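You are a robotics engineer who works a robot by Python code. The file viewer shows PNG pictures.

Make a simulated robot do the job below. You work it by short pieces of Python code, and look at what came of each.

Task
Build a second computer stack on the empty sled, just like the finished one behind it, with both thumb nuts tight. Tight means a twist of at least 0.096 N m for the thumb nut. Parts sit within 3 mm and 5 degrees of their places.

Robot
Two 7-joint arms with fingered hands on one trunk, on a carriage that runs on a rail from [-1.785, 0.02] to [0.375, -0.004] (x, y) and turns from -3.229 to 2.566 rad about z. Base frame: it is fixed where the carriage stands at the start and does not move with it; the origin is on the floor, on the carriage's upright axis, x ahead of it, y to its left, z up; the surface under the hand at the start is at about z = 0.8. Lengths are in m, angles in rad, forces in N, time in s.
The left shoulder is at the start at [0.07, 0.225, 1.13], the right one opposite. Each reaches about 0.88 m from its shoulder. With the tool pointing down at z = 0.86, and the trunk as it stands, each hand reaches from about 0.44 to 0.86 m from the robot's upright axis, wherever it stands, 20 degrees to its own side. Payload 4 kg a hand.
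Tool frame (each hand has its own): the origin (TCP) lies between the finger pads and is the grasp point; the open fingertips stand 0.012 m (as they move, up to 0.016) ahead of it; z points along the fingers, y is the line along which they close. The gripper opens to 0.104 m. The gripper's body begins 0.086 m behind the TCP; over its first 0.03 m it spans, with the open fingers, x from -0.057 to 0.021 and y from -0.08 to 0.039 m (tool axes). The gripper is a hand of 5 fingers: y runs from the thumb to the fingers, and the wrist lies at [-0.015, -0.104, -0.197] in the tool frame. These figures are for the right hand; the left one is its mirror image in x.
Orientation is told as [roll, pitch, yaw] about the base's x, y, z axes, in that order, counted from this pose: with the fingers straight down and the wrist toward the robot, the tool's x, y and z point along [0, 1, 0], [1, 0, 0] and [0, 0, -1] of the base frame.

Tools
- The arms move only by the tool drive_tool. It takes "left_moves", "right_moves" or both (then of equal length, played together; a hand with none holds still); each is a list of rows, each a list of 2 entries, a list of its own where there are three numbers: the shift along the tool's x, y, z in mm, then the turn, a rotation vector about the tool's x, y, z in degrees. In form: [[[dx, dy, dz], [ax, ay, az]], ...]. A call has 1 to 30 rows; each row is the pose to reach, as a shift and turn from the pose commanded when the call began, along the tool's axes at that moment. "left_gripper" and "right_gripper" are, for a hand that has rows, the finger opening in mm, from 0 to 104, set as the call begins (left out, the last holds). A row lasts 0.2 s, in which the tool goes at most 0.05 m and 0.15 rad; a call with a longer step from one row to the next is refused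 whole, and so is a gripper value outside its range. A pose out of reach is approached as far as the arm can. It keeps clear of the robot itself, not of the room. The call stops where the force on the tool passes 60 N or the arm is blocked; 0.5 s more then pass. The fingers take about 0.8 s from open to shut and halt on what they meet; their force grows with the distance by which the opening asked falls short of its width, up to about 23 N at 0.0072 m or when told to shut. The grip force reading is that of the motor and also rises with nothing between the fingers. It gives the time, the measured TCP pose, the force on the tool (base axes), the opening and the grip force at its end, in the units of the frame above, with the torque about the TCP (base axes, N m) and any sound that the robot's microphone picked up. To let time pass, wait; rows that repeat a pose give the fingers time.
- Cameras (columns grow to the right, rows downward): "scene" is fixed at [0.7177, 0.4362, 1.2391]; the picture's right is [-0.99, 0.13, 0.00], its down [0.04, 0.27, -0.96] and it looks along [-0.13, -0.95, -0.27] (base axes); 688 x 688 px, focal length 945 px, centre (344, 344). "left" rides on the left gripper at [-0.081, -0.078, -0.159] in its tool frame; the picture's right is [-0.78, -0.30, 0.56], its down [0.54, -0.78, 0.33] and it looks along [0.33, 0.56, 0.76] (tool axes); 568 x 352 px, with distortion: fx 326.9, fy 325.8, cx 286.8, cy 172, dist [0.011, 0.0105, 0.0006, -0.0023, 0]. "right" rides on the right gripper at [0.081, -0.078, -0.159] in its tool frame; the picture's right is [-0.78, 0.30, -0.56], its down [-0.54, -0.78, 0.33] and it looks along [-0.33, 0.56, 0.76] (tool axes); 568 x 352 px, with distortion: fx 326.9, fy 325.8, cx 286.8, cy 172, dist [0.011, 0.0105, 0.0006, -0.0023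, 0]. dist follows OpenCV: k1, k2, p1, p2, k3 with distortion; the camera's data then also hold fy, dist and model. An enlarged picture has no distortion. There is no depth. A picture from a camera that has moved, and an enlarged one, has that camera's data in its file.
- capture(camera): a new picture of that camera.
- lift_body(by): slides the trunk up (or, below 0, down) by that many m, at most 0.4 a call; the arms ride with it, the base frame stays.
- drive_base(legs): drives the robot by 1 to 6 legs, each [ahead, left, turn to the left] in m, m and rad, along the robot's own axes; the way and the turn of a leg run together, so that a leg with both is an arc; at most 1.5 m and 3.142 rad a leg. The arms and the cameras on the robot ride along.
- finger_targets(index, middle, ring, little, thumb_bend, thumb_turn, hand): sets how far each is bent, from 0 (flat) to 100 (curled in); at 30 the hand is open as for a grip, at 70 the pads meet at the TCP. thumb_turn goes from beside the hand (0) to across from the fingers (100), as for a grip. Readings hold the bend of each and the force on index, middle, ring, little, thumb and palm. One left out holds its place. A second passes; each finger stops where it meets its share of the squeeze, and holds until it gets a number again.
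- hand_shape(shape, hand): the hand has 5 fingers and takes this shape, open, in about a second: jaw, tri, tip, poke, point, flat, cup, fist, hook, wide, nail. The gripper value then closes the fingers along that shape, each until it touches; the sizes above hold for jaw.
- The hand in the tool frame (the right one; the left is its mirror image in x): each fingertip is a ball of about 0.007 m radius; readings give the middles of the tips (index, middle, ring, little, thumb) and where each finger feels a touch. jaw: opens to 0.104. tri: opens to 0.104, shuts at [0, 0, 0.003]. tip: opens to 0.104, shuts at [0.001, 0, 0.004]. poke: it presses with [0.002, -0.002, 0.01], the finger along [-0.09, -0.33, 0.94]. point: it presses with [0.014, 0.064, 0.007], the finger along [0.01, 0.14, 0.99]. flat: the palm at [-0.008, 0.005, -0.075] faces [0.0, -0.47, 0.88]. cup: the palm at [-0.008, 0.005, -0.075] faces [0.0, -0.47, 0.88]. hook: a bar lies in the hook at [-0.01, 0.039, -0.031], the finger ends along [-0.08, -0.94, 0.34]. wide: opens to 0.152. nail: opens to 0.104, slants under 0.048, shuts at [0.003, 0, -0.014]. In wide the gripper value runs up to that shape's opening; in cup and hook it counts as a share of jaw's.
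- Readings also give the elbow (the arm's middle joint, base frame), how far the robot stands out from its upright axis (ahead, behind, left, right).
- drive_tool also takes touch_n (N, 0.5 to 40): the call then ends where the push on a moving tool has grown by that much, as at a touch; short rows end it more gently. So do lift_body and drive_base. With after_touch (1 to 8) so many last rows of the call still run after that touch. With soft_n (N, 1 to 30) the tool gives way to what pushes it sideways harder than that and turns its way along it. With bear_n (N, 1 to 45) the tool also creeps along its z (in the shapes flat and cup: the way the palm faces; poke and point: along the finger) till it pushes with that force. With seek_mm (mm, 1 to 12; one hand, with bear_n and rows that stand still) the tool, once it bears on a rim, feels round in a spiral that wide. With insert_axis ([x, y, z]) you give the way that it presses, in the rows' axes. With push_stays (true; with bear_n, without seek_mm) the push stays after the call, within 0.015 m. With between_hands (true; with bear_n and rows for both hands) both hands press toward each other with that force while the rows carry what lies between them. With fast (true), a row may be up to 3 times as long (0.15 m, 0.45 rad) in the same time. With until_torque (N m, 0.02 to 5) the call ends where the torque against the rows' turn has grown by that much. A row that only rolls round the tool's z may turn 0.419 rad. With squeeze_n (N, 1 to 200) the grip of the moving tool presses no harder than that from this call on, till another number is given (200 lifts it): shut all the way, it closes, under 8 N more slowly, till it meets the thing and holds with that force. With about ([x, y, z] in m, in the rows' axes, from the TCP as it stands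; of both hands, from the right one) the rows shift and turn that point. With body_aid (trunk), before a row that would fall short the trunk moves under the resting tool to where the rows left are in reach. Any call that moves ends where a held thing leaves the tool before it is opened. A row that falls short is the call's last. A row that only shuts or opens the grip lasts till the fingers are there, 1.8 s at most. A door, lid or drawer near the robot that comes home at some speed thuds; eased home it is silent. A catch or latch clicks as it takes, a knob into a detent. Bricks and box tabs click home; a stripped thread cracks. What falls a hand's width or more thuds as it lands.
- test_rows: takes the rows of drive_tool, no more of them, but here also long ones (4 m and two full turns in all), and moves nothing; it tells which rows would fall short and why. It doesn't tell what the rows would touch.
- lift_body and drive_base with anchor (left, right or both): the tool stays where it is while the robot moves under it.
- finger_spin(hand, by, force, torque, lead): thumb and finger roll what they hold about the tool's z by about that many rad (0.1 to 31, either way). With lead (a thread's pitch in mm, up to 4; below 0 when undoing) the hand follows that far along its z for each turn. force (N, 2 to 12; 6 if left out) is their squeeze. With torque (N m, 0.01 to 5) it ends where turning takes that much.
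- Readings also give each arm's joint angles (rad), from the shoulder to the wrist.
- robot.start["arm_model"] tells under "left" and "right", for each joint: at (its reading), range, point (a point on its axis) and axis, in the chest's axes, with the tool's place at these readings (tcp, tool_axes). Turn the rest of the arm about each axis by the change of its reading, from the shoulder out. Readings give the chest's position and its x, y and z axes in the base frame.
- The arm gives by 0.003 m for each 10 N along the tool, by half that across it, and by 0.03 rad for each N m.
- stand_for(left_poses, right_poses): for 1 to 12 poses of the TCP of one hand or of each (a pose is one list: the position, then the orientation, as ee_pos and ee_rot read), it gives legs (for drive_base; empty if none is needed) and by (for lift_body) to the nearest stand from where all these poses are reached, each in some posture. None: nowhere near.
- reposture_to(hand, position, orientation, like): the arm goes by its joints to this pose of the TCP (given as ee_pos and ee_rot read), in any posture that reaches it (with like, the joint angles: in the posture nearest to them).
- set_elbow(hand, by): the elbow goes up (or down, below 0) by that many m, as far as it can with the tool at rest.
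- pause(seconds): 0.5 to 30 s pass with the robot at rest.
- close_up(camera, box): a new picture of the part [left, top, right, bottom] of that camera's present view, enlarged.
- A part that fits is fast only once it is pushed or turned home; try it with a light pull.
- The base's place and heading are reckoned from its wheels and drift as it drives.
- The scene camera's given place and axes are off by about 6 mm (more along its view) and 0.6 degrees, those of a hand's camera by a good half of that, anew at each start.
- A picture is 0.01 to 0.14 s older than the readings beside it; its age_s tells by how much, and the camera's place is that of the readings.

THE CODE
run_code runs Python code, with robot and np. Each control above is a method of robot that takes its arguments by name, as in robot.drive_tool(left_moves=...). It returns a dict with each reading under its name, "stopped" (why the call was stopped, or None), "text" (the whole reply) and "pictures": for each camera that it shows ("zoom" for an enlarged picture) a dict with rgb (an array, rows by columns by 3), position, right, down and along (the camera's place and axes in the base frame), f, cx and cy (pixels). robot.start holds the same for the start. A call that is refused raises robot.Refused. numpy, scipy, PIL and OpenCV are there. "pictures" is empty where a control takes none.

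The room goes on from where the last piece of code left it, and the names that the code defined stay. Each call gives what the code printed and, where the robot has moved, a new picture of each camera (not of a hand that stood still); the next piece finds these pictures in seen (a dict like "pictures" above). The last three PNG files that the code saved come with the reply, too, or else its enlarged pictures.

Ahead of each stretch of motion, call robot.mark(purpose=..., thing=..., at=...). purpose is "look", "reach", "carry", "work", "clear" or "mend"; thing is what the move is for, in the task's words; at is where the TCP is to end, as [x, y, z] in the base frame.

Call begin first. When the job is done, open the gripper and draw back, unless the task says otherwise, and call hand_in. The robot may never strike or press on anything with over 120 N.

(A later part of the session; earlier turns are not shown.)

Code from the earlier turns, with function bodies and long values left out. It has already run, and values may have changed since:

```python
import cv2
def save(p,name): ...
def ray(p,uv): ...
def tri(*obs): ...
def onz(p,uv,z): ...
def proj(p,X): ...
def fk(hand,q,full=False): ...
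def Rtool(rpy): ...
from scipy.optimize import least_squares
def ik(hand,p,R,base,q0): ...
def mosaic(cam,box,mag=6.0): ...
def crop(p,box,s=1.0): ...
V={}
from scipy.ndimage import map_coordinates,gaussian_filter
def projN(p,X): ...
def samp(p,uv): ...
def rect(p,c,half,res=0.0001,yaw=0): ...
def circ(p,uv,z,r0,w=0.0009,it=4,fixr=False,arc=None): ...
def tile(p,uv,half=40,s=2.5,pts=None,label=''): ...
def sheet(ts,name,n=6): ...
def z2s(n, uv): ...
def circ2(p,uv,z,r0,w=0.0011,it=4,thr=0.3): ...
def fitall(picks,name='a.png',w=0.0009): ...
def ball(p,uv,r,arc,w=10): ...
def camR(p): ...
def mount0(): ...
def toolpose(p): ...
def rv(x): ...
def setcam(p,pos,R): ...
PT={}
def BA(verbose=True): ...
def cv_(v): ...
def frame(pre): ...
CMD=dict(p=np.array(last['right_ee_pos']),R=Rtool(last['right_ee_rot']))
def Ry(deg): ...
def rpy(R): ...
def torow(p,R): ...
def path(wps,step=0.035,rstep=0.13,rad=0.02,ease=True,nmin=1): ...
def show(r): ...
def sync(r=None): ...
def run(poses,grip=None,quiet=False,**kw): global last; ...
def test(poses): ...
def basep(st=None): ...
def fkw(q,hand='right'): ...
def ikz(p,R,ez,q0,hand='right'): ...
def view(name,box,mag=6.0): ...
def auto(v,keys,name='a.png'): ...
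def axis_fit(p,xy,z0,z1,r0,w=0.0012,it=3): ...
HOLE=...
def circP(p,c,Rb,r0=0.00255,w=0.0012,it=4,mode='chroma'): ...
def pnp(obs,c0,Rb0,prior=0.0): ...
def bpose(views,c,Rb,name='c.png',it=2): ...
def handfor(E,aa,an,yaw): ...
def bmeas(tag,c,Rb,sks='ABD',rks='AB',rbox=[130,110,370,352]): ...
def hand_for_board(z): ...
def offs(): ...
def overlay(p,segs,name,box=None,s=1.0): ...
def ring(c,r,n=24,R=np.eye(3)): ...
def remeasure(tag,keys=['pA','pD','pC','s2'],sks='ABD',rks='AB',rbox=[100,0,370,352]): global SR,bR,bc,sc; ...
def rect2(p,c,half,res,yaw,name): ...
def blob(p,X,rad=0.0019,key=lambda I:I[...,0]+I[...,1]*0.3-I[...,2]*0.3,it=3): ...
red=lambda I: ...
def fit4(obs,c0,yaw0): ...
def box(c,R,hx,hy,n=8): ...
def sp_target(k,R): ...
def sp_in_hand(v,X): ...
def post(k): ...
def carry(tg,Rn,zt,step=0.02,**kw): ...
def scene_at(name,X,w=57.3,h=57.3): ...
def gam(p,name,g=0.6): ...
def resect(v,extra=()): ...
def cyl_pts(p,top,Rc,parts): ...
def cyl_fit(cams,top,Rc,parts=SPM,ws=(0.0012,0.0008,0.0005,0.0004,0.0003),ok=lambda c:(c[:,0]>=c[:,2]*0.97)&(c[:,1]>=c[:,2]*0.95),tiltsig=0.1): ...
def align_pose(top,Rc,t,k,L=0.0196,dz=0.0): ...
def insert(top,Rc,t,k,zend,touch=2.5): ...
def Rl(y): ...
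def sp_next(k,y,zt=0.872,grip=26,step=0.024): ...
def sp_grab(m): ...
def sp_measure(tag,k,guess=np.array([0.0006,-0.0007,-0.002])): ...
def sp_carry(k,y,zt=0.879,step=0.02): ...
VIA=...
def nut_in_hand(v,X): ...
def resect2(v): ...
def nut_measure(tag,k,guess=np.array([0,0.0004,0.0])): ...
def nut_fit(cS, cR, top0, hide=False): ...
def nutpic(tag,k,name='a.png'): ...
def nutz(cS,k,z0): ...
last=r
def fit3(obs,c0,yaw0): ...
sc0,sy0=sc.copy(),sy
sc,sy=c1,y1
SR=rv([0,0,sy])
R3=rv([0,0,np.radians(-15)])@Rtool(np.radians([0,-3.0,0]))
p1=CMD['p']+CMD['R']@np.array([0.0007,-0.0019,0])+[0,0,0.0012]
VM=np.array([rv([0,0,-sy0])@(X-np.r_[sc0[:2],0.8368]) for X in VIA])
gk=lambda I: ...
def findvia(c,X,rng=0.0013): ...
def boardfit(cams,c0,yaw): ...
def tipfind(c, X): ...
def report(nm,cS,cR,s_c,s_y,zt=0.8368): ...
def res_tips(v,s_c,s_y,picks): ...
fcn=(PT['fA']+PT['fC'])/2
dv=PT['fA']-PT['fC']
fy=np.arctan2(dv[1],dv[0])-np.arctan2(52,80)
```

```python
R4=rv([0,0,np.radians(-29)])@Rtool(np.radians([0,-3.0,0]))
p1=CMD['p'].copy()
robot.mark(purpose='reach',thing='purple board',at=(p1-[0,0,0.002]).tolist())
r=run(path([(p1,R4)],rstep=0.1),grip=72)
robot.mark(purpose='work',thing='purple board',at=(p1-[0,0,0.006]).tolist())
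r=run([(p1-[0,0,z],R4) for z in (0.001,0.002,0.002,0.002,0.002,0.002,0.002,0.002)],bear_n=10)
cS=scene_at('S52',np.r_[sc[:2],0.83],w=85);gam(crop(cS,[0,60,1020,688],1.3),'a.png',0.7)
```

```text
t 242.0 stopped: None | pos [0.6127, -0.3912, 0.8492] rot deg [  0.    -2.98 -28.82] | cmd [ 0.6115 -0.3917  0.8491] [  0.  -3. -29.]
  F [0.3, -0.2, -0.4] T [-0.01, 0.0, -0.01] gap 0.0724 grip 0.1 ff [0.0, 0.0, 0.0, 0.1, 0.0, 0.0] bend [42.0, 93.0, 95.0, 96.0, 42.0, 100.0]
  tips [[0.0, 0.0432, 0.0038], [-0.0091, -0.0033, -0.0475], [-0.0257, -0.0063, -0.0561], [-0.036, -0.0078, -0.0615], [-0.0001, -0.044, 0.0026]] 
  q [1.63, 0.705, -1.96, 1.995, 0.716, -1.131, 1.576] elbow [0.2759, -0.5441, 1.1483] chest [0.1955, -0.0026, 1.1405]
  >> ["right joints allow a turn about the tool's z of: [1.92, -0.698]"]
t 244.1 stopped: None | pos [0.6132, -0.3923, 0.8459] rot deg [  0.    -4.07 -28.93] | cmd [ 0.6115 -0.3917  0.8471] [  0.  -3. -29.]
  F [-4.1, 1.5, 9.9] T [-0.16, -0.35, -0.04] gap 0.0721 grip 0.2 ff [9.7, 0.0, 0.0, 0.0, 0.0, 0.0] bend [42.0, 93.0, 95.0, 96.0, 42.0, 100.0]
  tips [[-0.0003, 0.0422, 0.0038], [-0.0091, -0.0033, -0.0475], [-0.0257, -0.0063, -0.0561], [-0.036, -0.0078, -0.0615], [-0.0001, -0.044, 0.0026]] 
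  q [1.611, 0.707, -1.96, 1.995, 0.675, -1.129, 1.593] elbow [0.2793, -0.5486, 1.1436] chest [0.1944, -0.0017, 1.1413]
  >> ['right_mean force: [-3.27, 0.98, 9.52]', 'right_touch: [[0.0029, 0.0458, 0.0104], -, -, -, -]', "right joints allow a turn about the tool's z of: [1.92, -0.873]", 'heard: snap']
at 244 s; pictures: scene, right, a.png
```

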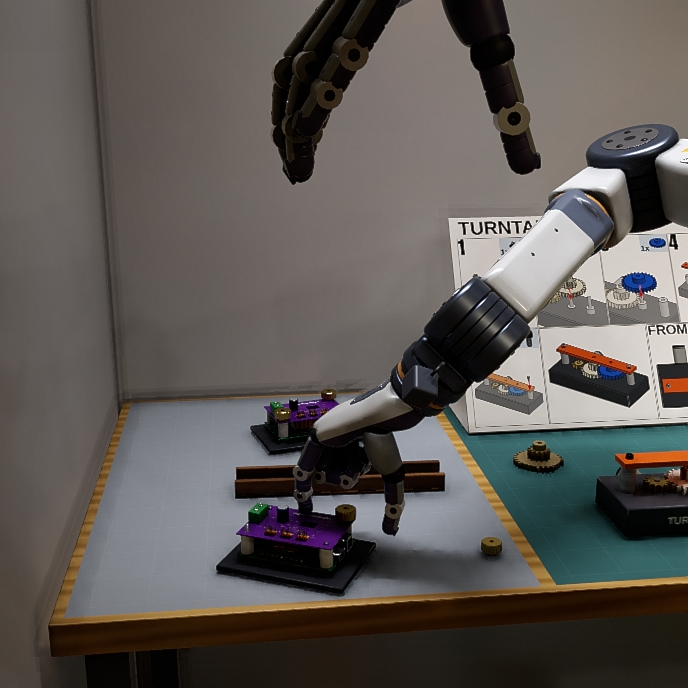

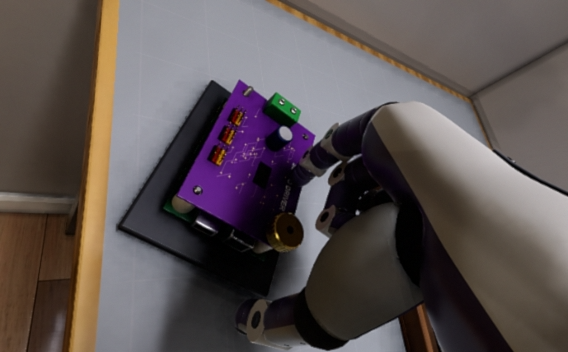

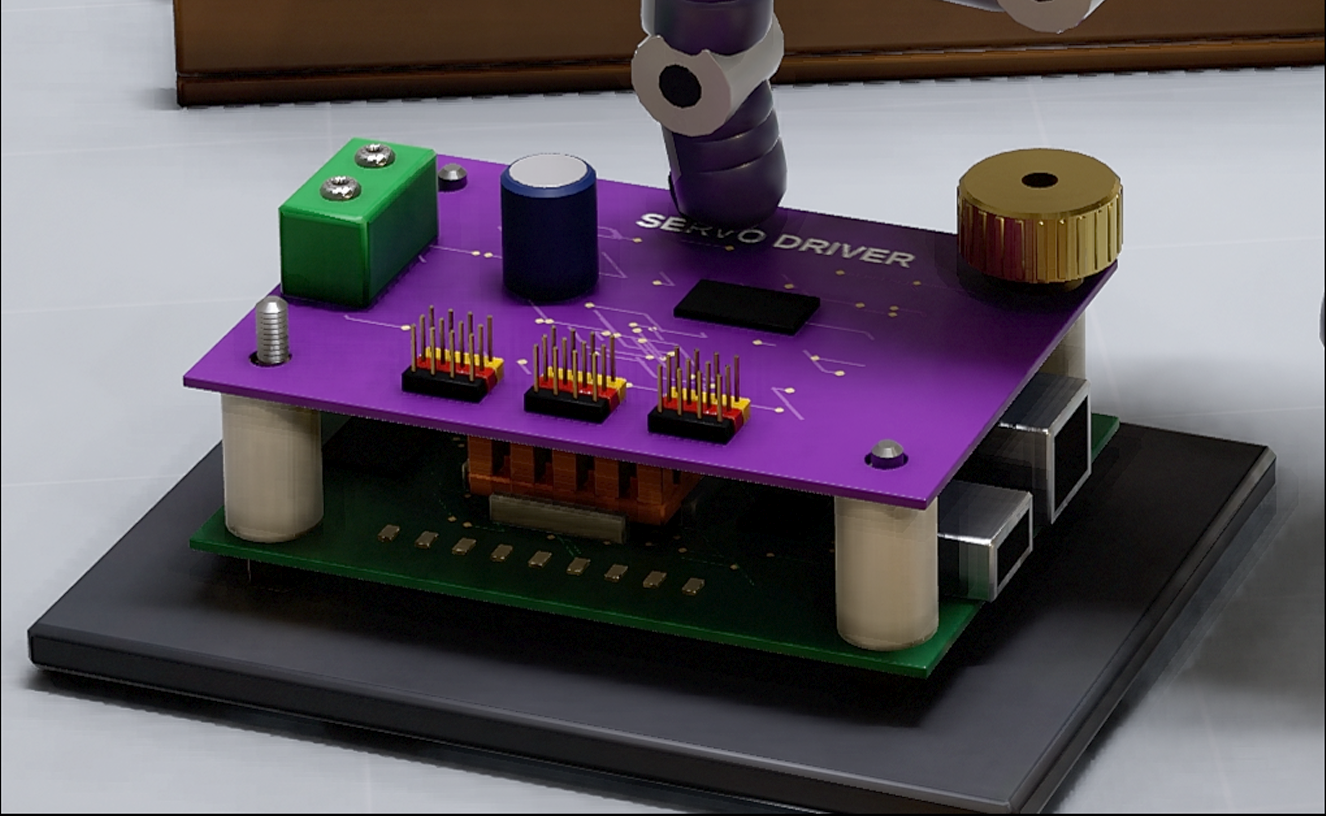

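```python
sync();CMD['R']=R4;CMD['p']=np.r_[p1[:2],0.8445]
robot.mark(purpose='clear',thing='purple board',at=np.r_[p1[:2],0.8505].tolist())
r=run([(np.r_[p1[:2],z],R4) for z in (0.8455,0.8465,0.8475,0.8485,0.8495,0.8505)])
cS=scene_at('S53',np.r_[sc[:2],0.83],w=85);gam(crop(cS,[0,60,1020,688],1.3),'a.png',0.7)
def shift(a,b,u,h=22):
    A=cv2.cvtColor(a['rgb'],cv2.COLOR_RGB2GRAY).astype(np.float32);B=cv2.cvtColor(b['rgb'],cv2.COLOR_RGB2GRAY).astype(np.float32)
    ub=np.array(u)+[b['cx']-a['cx'],b['cy']-a['cy']];x,y=int(u[0]),int(u[1])
    T=A[y-h:y+h,x-h:x+h];W=np.array([[1,0,ub[0]-u[0]+x-h],[0,1,ub[1]-u[1]+y-h]],np.float32);w0=W[:,2].copy()
    try: cc,W=cv2.findTransformECC(T,B,W,cv2.MOTION_TRANSLATION,(3,60,1e-5),None,3)
    except Exception: return None
    return np.round((W[:,2]-w0)/6.05,2).tolist()
ref=cv_('S49');o=np.r_[sc[:2],0.837]
spots=dict(cornerA=[0.048,0.034,0],cornerD=[-0.048,0.034,0],cap=[0.016,-0.0045,0.0155],screwB=[0.040,-0.006,0.014],chip=[-0.017,-0.003,0.002],nutC=[-0.04,-0.026,0.013],greenA=[0.048,0.034,-0.0217],greenC=[-0.048,-0.034,-0.0217],plateFL=[0.063,0.0485,-0.031],plateBR=[-0.063,-0.0485,-0.031])
for nm in('S46w','S51b','S52','S53'):
    print(nm,{k:shift(ref,cv_(nm),projN(ref,o+SR@np.array(m))) for k,m in spots.items()})
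```

```text
t 245.8 stopped: None | pos [0.6134, -0.3931, 0.8469] rot deg [  0.11  -2.98 -28.99] | cmd [ 0.6115 -0.3917  0.8505] [  0.  -3. -29.]
  F [0.1, -0.4, 0.6] T [0.0, 0.02, -0.01] gap 0.0716 grip 0.1 ff [0.4, 0.1, 0.0, 0.0, 0.0, 0.0] bend [41.0, 93.0, 95.0, 96.0, 42.0, 99.0]
  tips [[0.0003, 0.0439, 0.0032], [-0.0091, -0.0033, -0.0475], [-0.0257, -0.0063, -0.0561], [-0.036, -0.0078, -0.0615], [-0.0001, -0.044, 0.0026]] 
  q [1.616, 0.707, -1.955, 1.986, 0.707, -1.122, 1.573] elbow [0.2747, -0.5498, 1.1473] chest [0.1953, -0.0028, 1.1404]
  >> ["right joints allow a turn about the tool's z of: [1.92, -0.698]"]
S46w {'cornerA': [0.05999999865889549, 0.17000000178813934], 'cornerD': [0.05000000074505806, -0.019999999552965164], 'cap': [-0.05000000074505806, 0.07999999821186066], 'screwB': [-0.05000000074505806, 0.11999999731779099], 'chip': [-0.1899999976158142, 0.009999999776482582], 'nutC': [-0.009999999776482582, 0.029999999329447746], 'greenA': [-0.019999999552965164, -0.10000000149011612], 'greenC': [-0.11999999731779099, 0.05000000074505806], 'plateFL': [-0.029999999329447746, 0.009999999776482582], 'plateBR': [-0.019999999552965164, 0.009999999776482582]}
S51b {'cornerA': [0.0, 0.30000001192092896], 'cornerD': [-0.009999999776482582, 0.1599999964237213], 'cap': [-0.05999999865889549, 0.2199999988079071], 'screwB': [-0.05000000074505806, 0.23999999463558197], 'chip': [0.009999999776482582, 0.17000000178813934], 'nutC': [-0.009999999776482582, 0.05000000074505806], 'greenA': [-0.03999999910593033, 0.009999999776482582], 'greenC': [-0.019999999552965164, 0.019999999552965164], 'plateFL': None, 'plateBR': [-0.8999999761581421, 0.8700000047683716]}
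S52 {'cornerA': [-0.11999999731779099, 0.03999999910593033], 'cornerD': [-0.17000000178813934, -0.07999999821186066], 'cap': [-0.15000000596046448, 0.009999999776482582], 'screwB': [-0.17000000178813934, 0.05000000074505806], 'chip': [-0.17000000178813934, -0.029999999329447746], 'nutC': [-0.009999999776482582, 0.029999999329447746], 'greenA': [-0.25999999046325684, 0.029999999329447746], 'greenC': [-0.1599999964237213, 0.029999999329447746], 'plateFL': [-0.0, 0.0], 'plateBR': [-0.07999999821186066, -0.07000000029802322]}
S53 {'cornerA': [-0.09000000357627869, -0.09000000357627869], 'cornerD': [-0.1599999964237213, -0.10000000149011612], 'cap': [-0.14000000059604645, -0.09000000357627869], 'screwB': [-0.11999999731779099, -0.09000000357627869], 'chip': [-0.12999999523162842, -0.10000000149011612], 'nutC': [-0.019999999552965164, 0.009999999776482582], 'greenA': [-0.17000000178813934, -0.019999999552965164], 'greenC': [-0.18000000715255737, 0.009999999776482582], 'plateFL': [-0.009999999776482582, 0.0], 'plateBR': [0.0, -0.009999999776482582]}
at 246 s; pictures: scene, a.png
```

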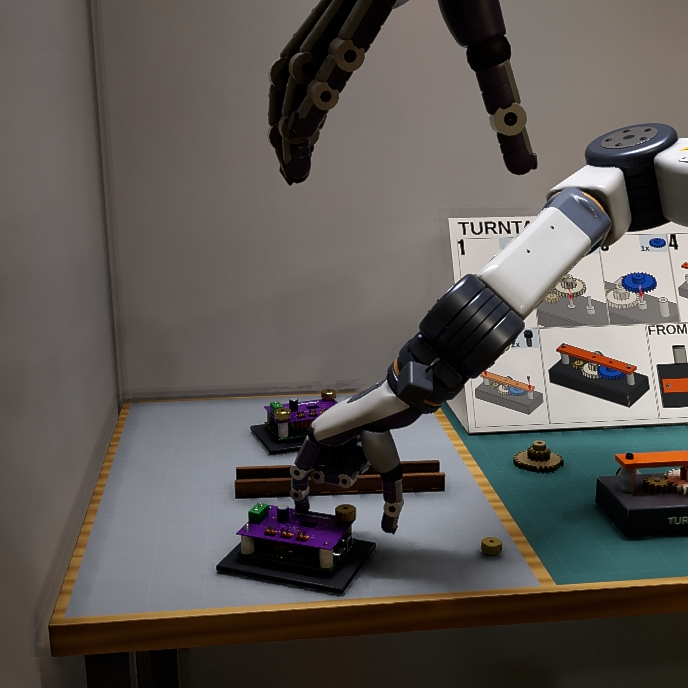

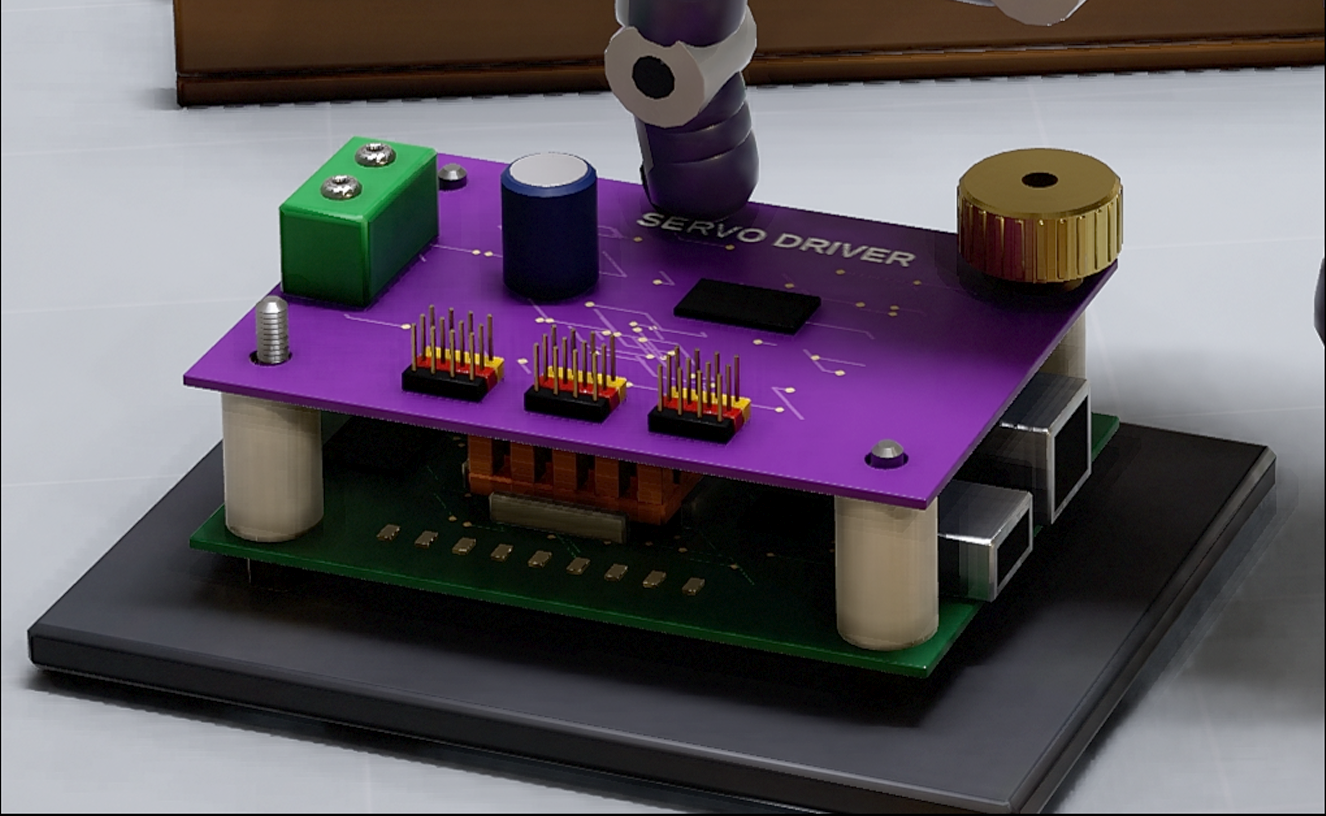

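```python
from PIL import Image
s=robot.capture(camera='scene')['pictures']['scene'];r_=robot.capture(camera='right')['pictures']['right']
Image.fromarray(s['rgb']).save('a.png');Image.fromarray(r_['rgb']).resize((1136,704),Image.LANCZOS).save('b.png')
cS=scene_at('Sx1',np.r_[sc[:2],0.84],w=110,h=110)
print(cS['rgb'].shape)
gam(cS,'c.png',0.8)
```

```text
(1320, 1320, 3)
at 246 s; pictures: a.png, b.png, c.png
```

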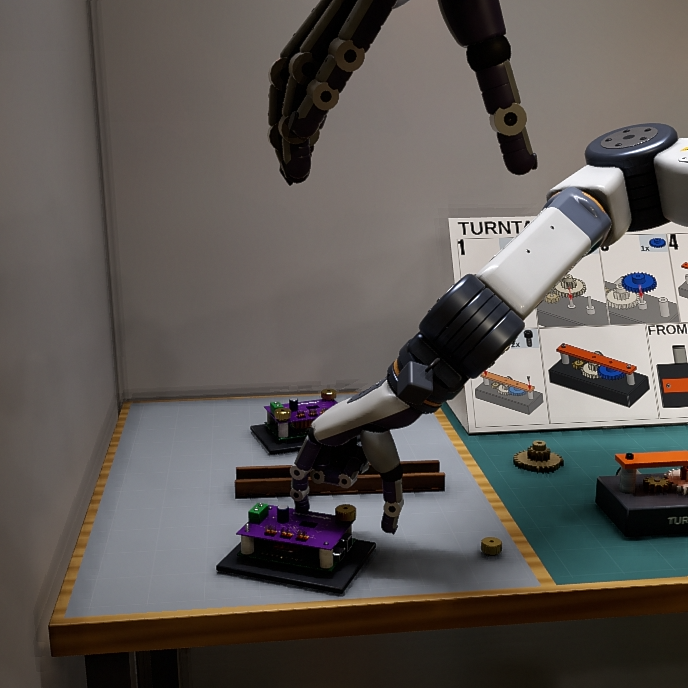

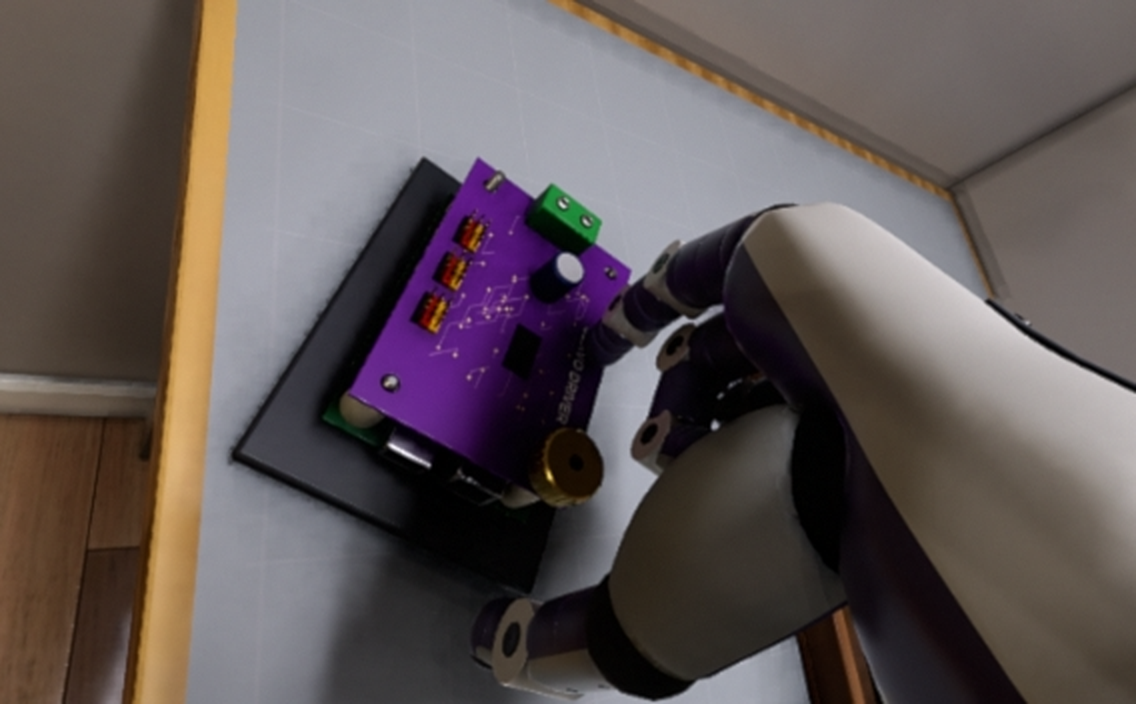

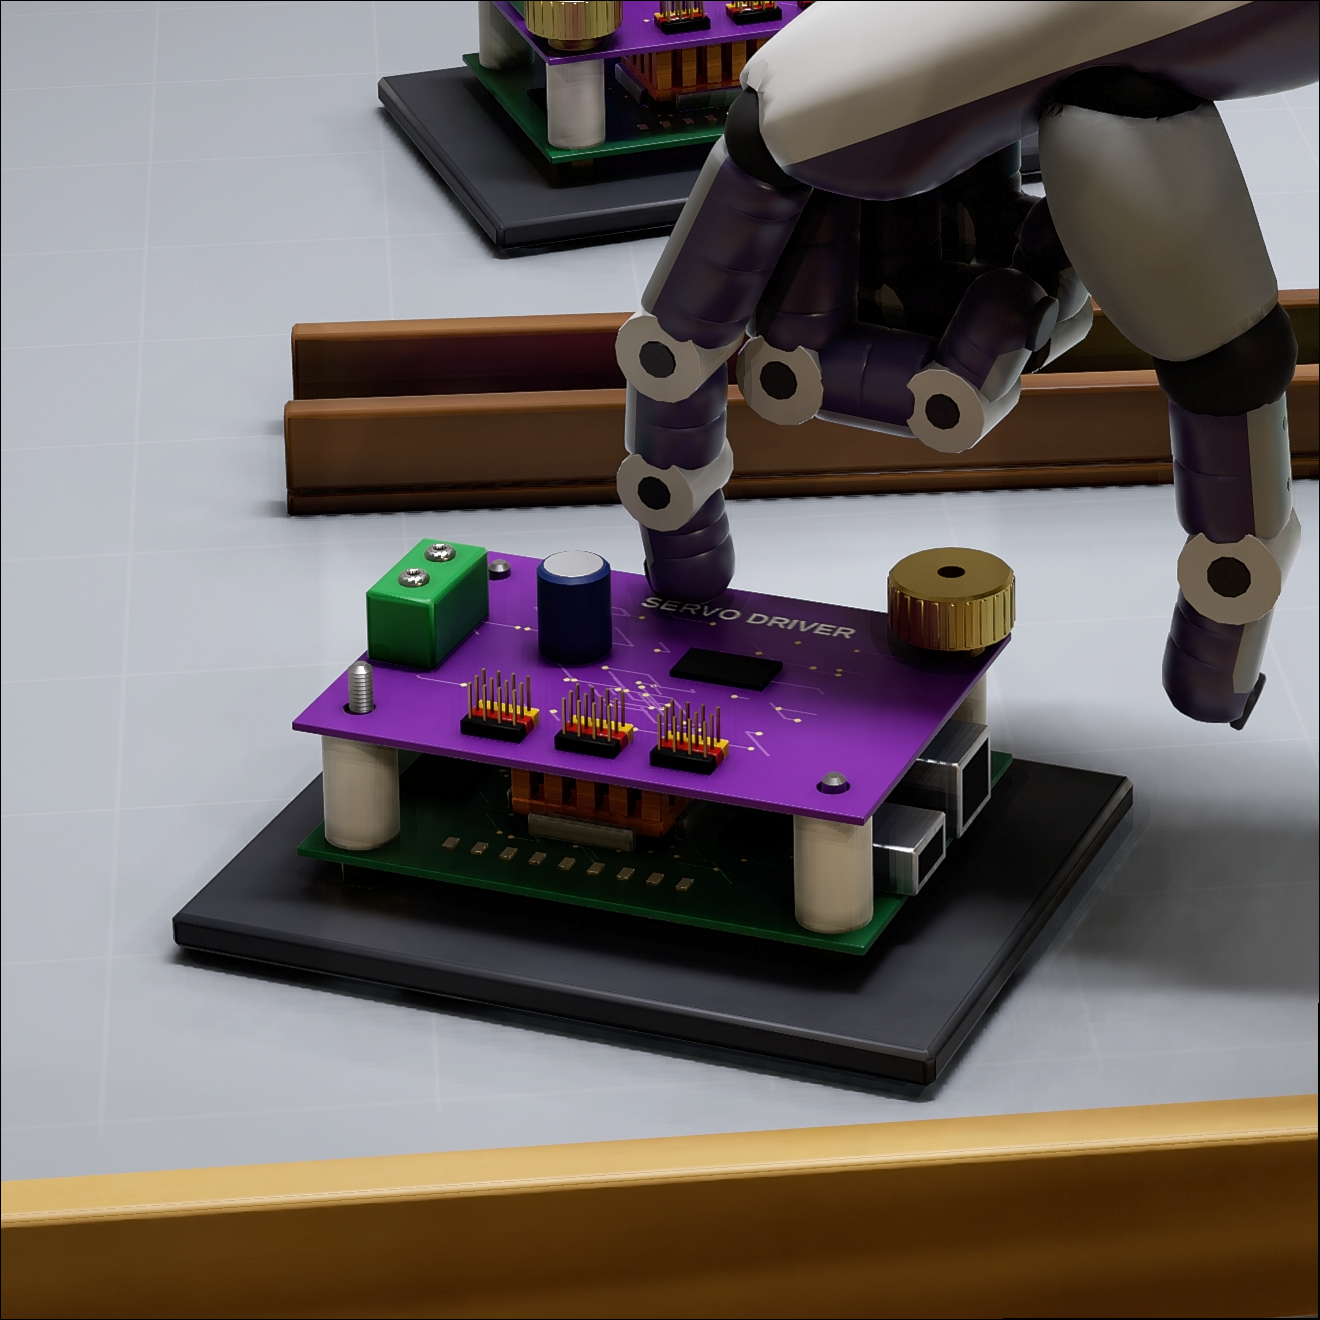

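```python
CMD['p']=np.array([0.613,-0.3925,0.8472])
VIA=[np.r_[sc[:2],0.837]+SR@(m+[0.0011,0.0002,0]) for m in VM]
view('Rt0',[150,90,370,300],4.0)
cR,t,R=resect2('Rt0')
X=np.r_[post('C')[:2],0.8501]
u,cc,rr,E=circ(cR,projN(cR,X),X[2],0.0022,w=0.0018,it=6)
print('tool',t,'nut',cc,'r',rr,'in tool',R.T@(cc-t),'world diff',cc-t)
print(nut_in_hand('Rt0',X))
cS=scene_at('St0',post('C')+[0,0,0.003]);print(nutz(cS,'C',0.8501))
print(nut_fit(cS,cR,X))
print(nut_fit(cS,cv_('Rt0'),X))
gam(V['Rt0'],'a.png',0.7)
```

```text
resect 17 [ 0.373  -0.2323 -1.4688 -0.3657  0.1279 -1.9331] rms 0.027921821669403685
tool [ 0.6133 -0.3931  0.8454] nut [ 0.6134 -0.3924  0.8501] r 0.0022510348059515245 in tool [ 0.0007 -0.     -0.0047] world diff [0.0001 0.0007 0.0047]
nut top [ 0.6134 -0.3933  0.8501] r 2.28 in tool [-0.0001  0.0007 -0.0032]
[-0.0001  0.0007 -0.0032]
nut top z 0.85009 dx mm 0.12 r 2.24
0.8500938358555405
(array([ 0.6136, -0.3926,  0.8499]), [0.12, 0.12], np.float64(0.002244662510429143), np.float64(0.0022573099273511176))
(array([ 0.6135, -0.3938,  0.8494]), [0.0, 0.0], np.float64(0.0022458946493598597), np.float64(0.002289235850354922))
at 246 s; pictures: c.png, a.png
```

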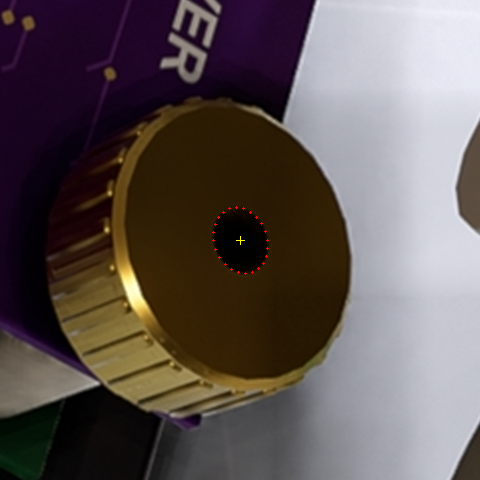

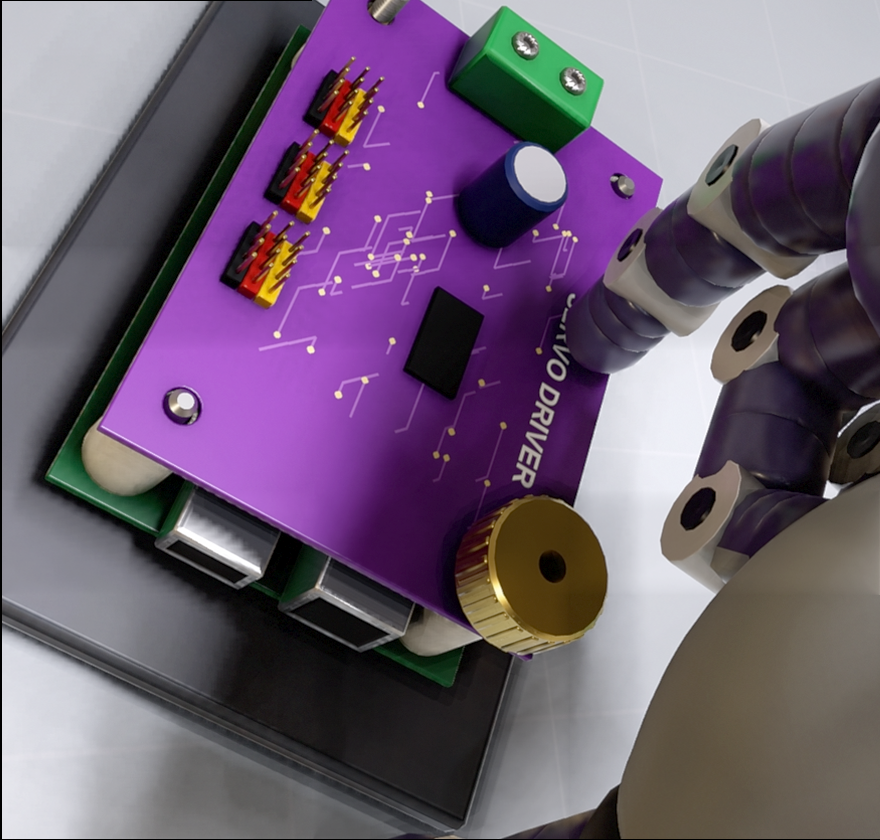

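```python
pC=CMD['p']+np.array([0.0003,0.0003,0.0038])
robot.mark(purpose='reach',thing='thumb nut on the back post',at=pC.tolist())
run([(CMD['p']+[0,0,0.004],CMD['R'])],quiet=True);print(last['right_finger forces'],[l for l in last['text'].split('\n') if 'heard' in l])
r=run(path([(pC,Ry(-52))],rstep=0.14),grip=30)
view('Rt1',[150,90,370,300],4.0)
cR,t,R=resect2('Rt1')
u,cc,rr,E=circ(cR,projN(cR,X),X[2],0.0022,w=0.0018,it=6)
print('tool',t,'nut',cc,'r',rr,'in tool',R.T@(cc-t),'world diff',cc-t)
print(nut_in_hand('Rt1',X))
gam(V['Rt1'],'b.png',0.7)
nutpic('t1','C')
```

```text
[0.0, 0.0, 0.1, 0.0, 0.0, 0.0] ['heard: pop']
t 248.2 stopped: None | pos [0.6134, -0.3925, 0.85] rot deg [ -0.11   0.29 -51.8 ] | cmd [ 0.6133 -0.3922  0.851 ] [  0.   0. -52.]
  F [-1.8, 1.3, 1.7] T [-0.01, -0.01, 0.04] gap 0.028 grip 0.0 ff [1.7, 0.0, 0.0, 0.0, 0.1, 0.1] bend [60.0, 94.0, 96.0, 97.0, 59.0, 100.0]
  tips [[0.0004, 0.0194, 0.0037], [-0.0095, -0.0049, -0.0496], [-0.0257, -0.0063, -0.0561], [-0.0362, -0.008, -0.0629], [0.0001, -0.0224, 0.0026]] 
  q [1.583, 0.588, -1.885, 1.911, 0.836, -1.422, 1.862] elbow [0.3134, -0.5269, 1.1393] chest [0.1965, -0.002, 1.1435]
  >> ['right_touch: [[0.0029, 0.0207, 0.0125], -, -, -, -]', "right joints allow a turn about the tool's z of: [1.571, -1.222]", 'heard: snap']
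resect 17 [ 0.2222  0.0998 -0.9152 -0.1695  0.02   -1.0479] rms 0.02871672181539736
tool [ 0.6133 -0.392   0.8489] nut [ 0.614  -0.3925  0.8501] r 0.0022577818161275227 in tool [ 0.0002  0.0008 -0.0012] world diff [ 0.0006 -0.0005  0.0012]
nut top [ 0.6137 -0.3933  0.8501] r 2.27 in tool [-0.0003  0.0013 -0.0003]
[-0.0003  0.0013 -0.0003]
at 248 s; pictures: scene, right, c.png, b.png, a.png
```

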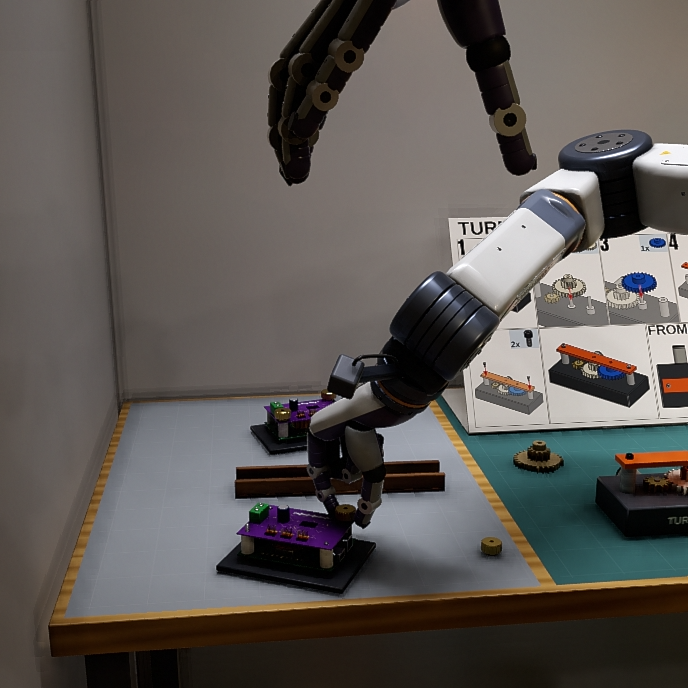

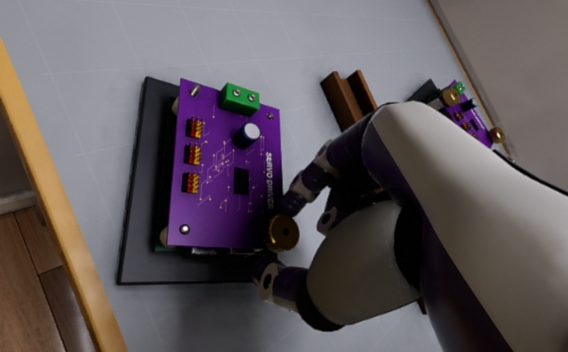

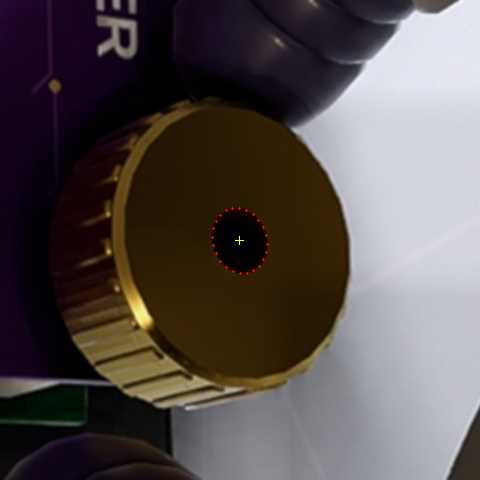

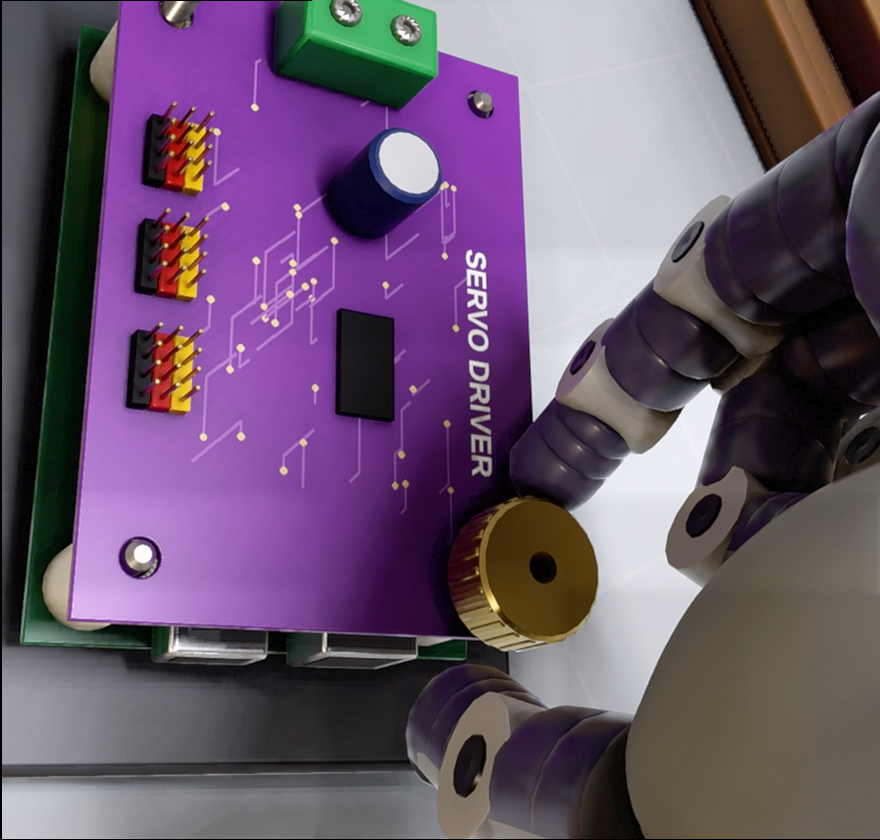

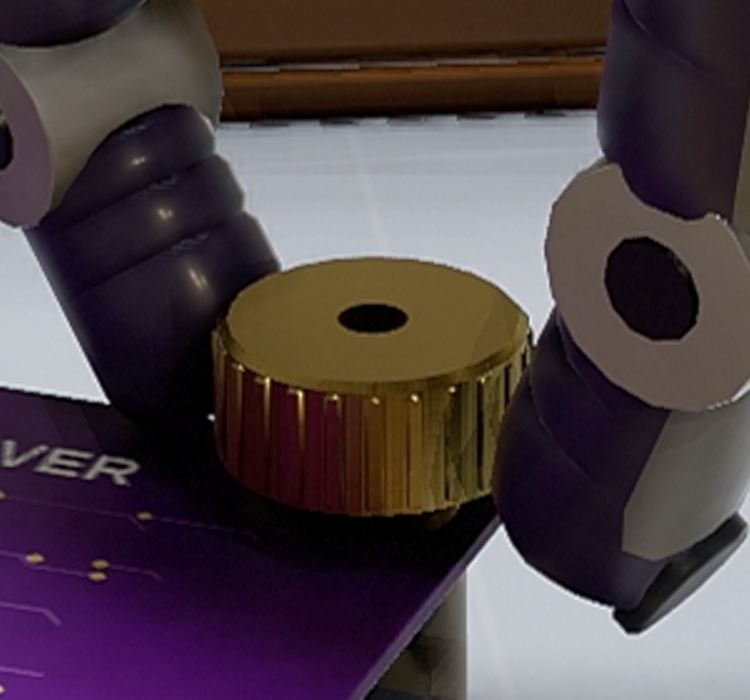

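```python
cP=scene_at('Sx2',np.r_[sc[:2],0.84],w=110,h=110)
pC=CMD['p']+CMD['R']@np.array([0,0.0003,0])
robot.mark(purpose='reach',thing='thumb nut on the back post',at=pC.tolist())
r=run([(pC+[0,0,0.0014],Ry(-52)),(pC+[0,0,0.0014],Ry(-59)),(pC+[0,0,0.0006],Ry(-65)),(pC+[0,0,-0.0002],Ry(-66))])
cQ=scene_at('Sx3',np.r_[sc[:2],0.84],w=110,h=110)
gam(cQ,'a.png',0.8)
```

```text
t 249.5 stopped: None | pos [0.6138, -0.3923, 0.8491] rot deg [  0.23   0.23 -65.95] | cmd [ 0.6135 -0.3924  0.8508] [  0.   0. -66.]
  F [0.6, 0.6, 0.1] T [0.0, 0.0, 0.0] gap 0.0281 grip 0.1 ff [0.0, 0.1, 0.0, 0.0, 0.1, 0.1] bend [57.0, 93.0, 95.0, 96.0, 59.0, 100.0]
  tips [[-0.0004, 0.0231, 0.004], [-0.009, -0.0038, -0.0468], [-0.0257, -0.0063, -0.0561], [-0.0359, -0.0085, -0.0618], [0.0003, -0.023, 0.0027]] 
  q [1.583, 0.517, -1.866, 1.854, 0.915, -1.574, 2.059] elbow [0.3339, -0.5159, 1.1357] chest [0.195, -0.0037, 1.1385]
  >> ["right joints allow a turn about the tool's z of: [1.222, -1.396]", 'heard: pop']
at 250 s; pictures: scene, right, a.png
```

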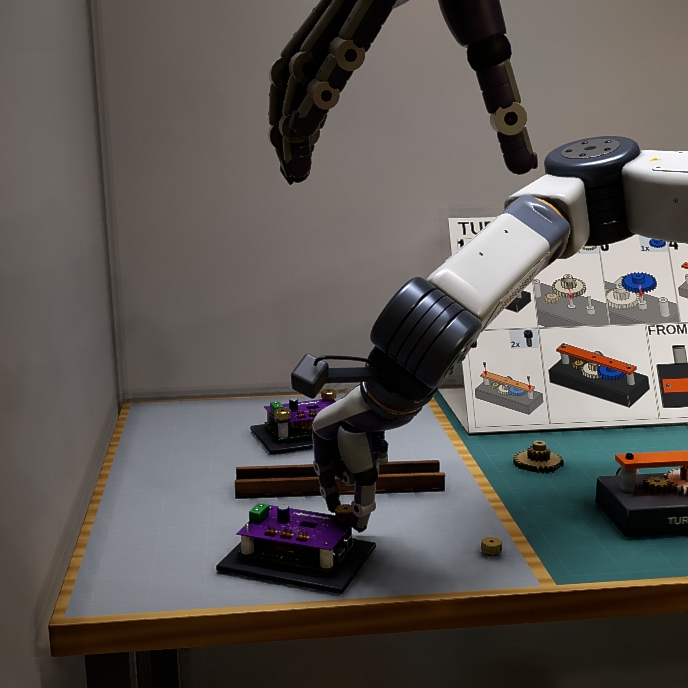

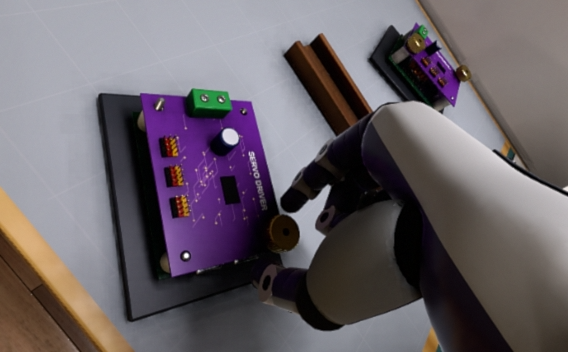

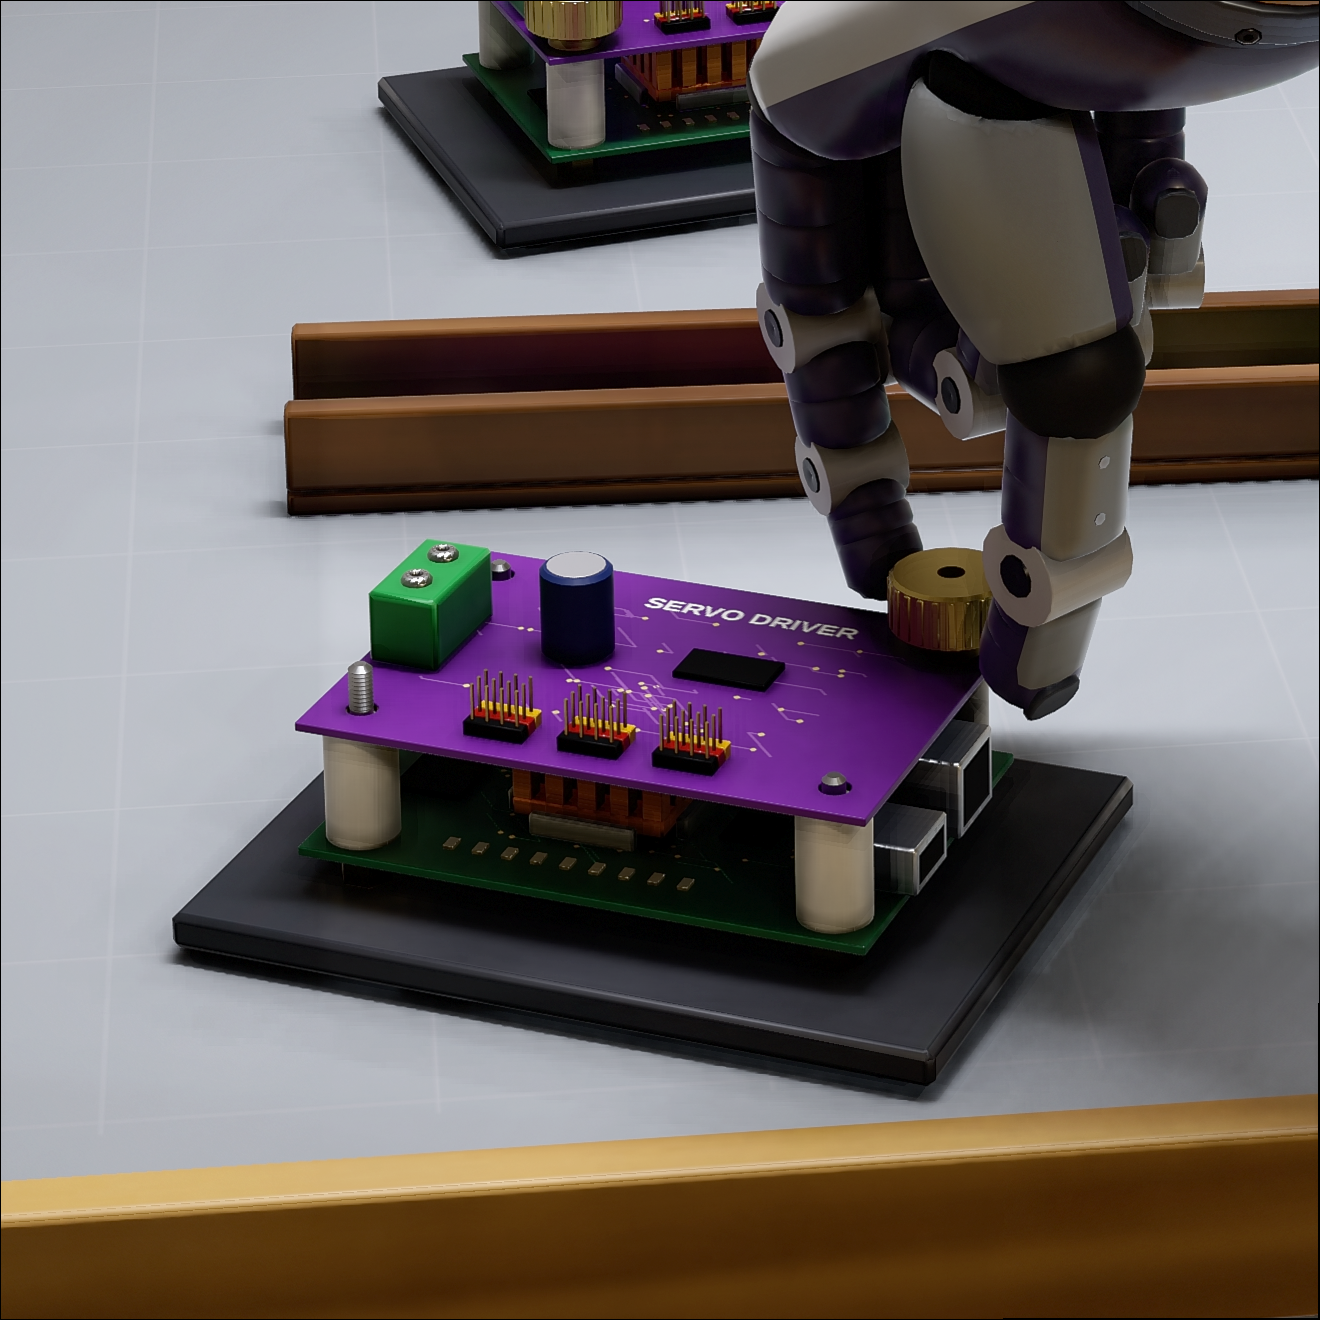

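```python
pts={'terminal':(425,570),'cap':(575,570),'pins':(690,750),'corner A':(305,722),'corner D':(860,812),'text':(780,620),'postA':(360,675),'nut':(945,575),'green corner':(865,945),'green cornerA':(308,850),'plate':(930,1070),'spacerD':(810,915),'sink':(560,810),'finished':(560,60)}
for k,u in pts.items():
    print(k,shift(cv_('Sx1'),cv_('Sx2'),u),shift(cv_('Sx2'),cv_('Sx3'),u),shift(cv_('Sx1'),cv_('Sx3'),u))
print([k for k in V.keys()])
for k in V:
    st=V[k].get('st')
    if st and 'heard' in st['text']: print(k,st['time_s'],[l for l in st['text'].split('\n') if 'heard' in l])
```

```text
terminal [0.5099999904632568, -0.09000000357627869] [-0.029999999329447746, 0.2199999988079071] [0.47999998927116394, 0.11999999731779099]
cap [0.5199999809265137, -0.05999999865889549] [-0.029999999329447746, 0.18000000715255737] [0.47999998927116394, 0.11999999731779099]
pins [0.3499999940395355, -0.009999999776482582] [-0.019999999552965164, 0.17000000178813934] [0.3400000035762787, 0.15000000596046448]
corner A [0.41999998688697815, -0.11999999731779099] [0.009999999776482582, 0.25] [0.4300000071525574, 0.12999999523162842]
corner D [0.20999999344348907, 0.029999999329447746] [-0.009999999776482582, 0.11999999731779099] [0.20000000298023224, 0.15000000596046448]
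text [0.5, 0.009999999776482582] [-0.009999999776482582, 0.10999999940395355] [0.5, 0.10999999940395355]
postA [0.10000000149011612, 0.07999999821186066] [0.05000000074505806, 0.05999999865889549] [0.12999999523162842, 0.12999999523162842]
nut [0.009999999776482582, 0.009999999776482582] [-0.0, 0.019999999552965164] [0.0, 0.029999999329447746]
green corner [0.18000000715255737, 0.10999999940395355] [0.009999999776482582, 0.07999999821186066] [0.20000000298023224, 0.2199999988079071]
green cornerA [0.18000000715255737, -0.05999999865889549] [-0.0, 0.019999999552965164] [0.17000000178813934, -0.05000000074505806]
plate [0.07000000029802322, 0.029999999329447746] [0.019999999552965164, 0.03999999910593033] [0.10000000149011612, 0.05999999865889549]
spacerD [0.18000000715255737, 0.0] [-0.0, -0.029999999329447746] [0.18000000715255737, -0.019999999552965164]
sink [0.1899999976158142, -0.009999999776482582] [-0.009999999776482582, 0.0] [0.1899999976158142, -0.009999999776482582]
finished [-0.009999999776482582, 0.019999999552965164] [-0.0, 0.0] [-0.009999999776482582, 0.019999999552965164]
['R0', 'S0', 'S0h', 'S0l', 'R1', 'S1h', 'S1l', 'R1t', 'R2', 'S2', 'R3', 'S3', 'S4', 'R4', 'S5', 'R5', 'S5b', 'S6', 'R6', 'S7', 'R7', 'S8', 'R8', 'R8b', 'S9', 'R9', 'S10', 'R10', 'S11', 'R11', 'S12', 'R12', 'S13', 'R13', 'S14', 'S15', 'S16', 'R16', 'R17', 'S18', 'R18', 'R18w', 'S19', 'R19', 'S20', 'R20', 'S21', 'R21', 'S22', 'R22', 'S23', 'R24', 'S24', 'S25', 'R25', 'S26', 'R27', 'S28', 'R28', 'S29', 'R30', 'S30', 'S31', 'R31', 'S32', 'R33', 'S33', 'R34', 'S34', 'R35', 'S35', 'S36', 'R36', 'S37', 'R37', 'S38', 'R38', 'R39', 'S39', 'R40', 'S40', 'S41', 'R41', 'S42', 'S43', 'S44', 'S45', 'S46', 'S46w', 'R47', 'R48', 'S48', 'S49', 'R49', 'R50', 'S50', 'S51', 'S51b', 'R51', 'S52', 'S53', 'Sx1', 'Rt0',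 'St0', 'Rt1', 'St1', 'Sx2', 'Sx3']
R48 239.6 ['heard: snap']
R49 239.6 ['heard: snap']
R50 240.3 ['heard: pop']
R51 240.3 ['heard: pop']
Rt1 248.2 ['heard: snap']
at 250 s; pictures: none, as the robot has not moved
```

```python
robot.mark(purpose='work',thing='thumb nut on the back post',at=CMD['p'].tolist())
q=(CMD['p'].copy(),CMD['R'].copy())
r=run([q]*3,grip=6,squeeze_n=16)
view('Rt2',[150,90,370,300],4.0);gam(V['Rt2'],'b.png',0.7)
print(nut_in_hand('Rt2',X))
cQ=scene_at('Sx4',np.r_[sc[:2],0.84],w=110,h=110)
for k in ('postA','nut','plate','corner A'): print(k,shift(cv_('Sx3'),cv_('Sx4'),pts[k]))
gam(crop(cQ,[780,400,1180,800],2),'a.png',0.7)
```

```text
t 251.1 stopped: None | pos [0.6135, -0.3945, 0.8477] rot deg [  0.17   0.11 -65.95] | cmd [ 0.6135 -0.3924  0.8508] [  0.   0. -66.]
  F [1.6, -2.5, 0.5] T [-0.06, -0.01, -0.03] gap 0.0137 grip 15.6 ff [12.5, 0.1, 0.0, 0.1, 9.5, 0.0] bend [63.0, 98.0, 100.0, 100.0, 64.0, 100.0]
  tips [[0.0005, 0.0146, 0.0041], [-0.0089, -0.0027, -0.0548], [-0.024, -0.0077, -0.0633], [-0.0358, -0.007, -0.0691], [0.0001, -0.015, 0.0029]] 
  q [1.583, 0.517, -1.866, 1.852, 0.913, -1.574, 2.059] elbow [0.3333, -0.5132, 1.1389] chest [0.1951, -0.004, 1.1385]
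  >> ['right_mean force: [-0.11, -1.25, 0.25]', 'right_touch: [[0.001, 0.0104, 0.0056], -, -, -, [0.0006, -0.0101, 0.0026]]', "right joints allow a turn about the tool's z of: [1.222, -1.396]", 'heard: snap']
nut top [ 0.6138 -0.3935  0.8501] r 2.26 in tool [ 0.0007 -0.0002 -0.0021]
[ 0.0007 -0.0002 -0.0021]
postA [-0.019999999552965164, -0.019999999552965164]
nut [-0.05000000074505806, -0.019999999552965164]
plate [-0.009999999776482582, 0.009999999776482582]
corner A [-0.12999999523162842, -0.09000000357627869]
at 251 s; pictures: scene, right, b.png, c.png, a.png
```

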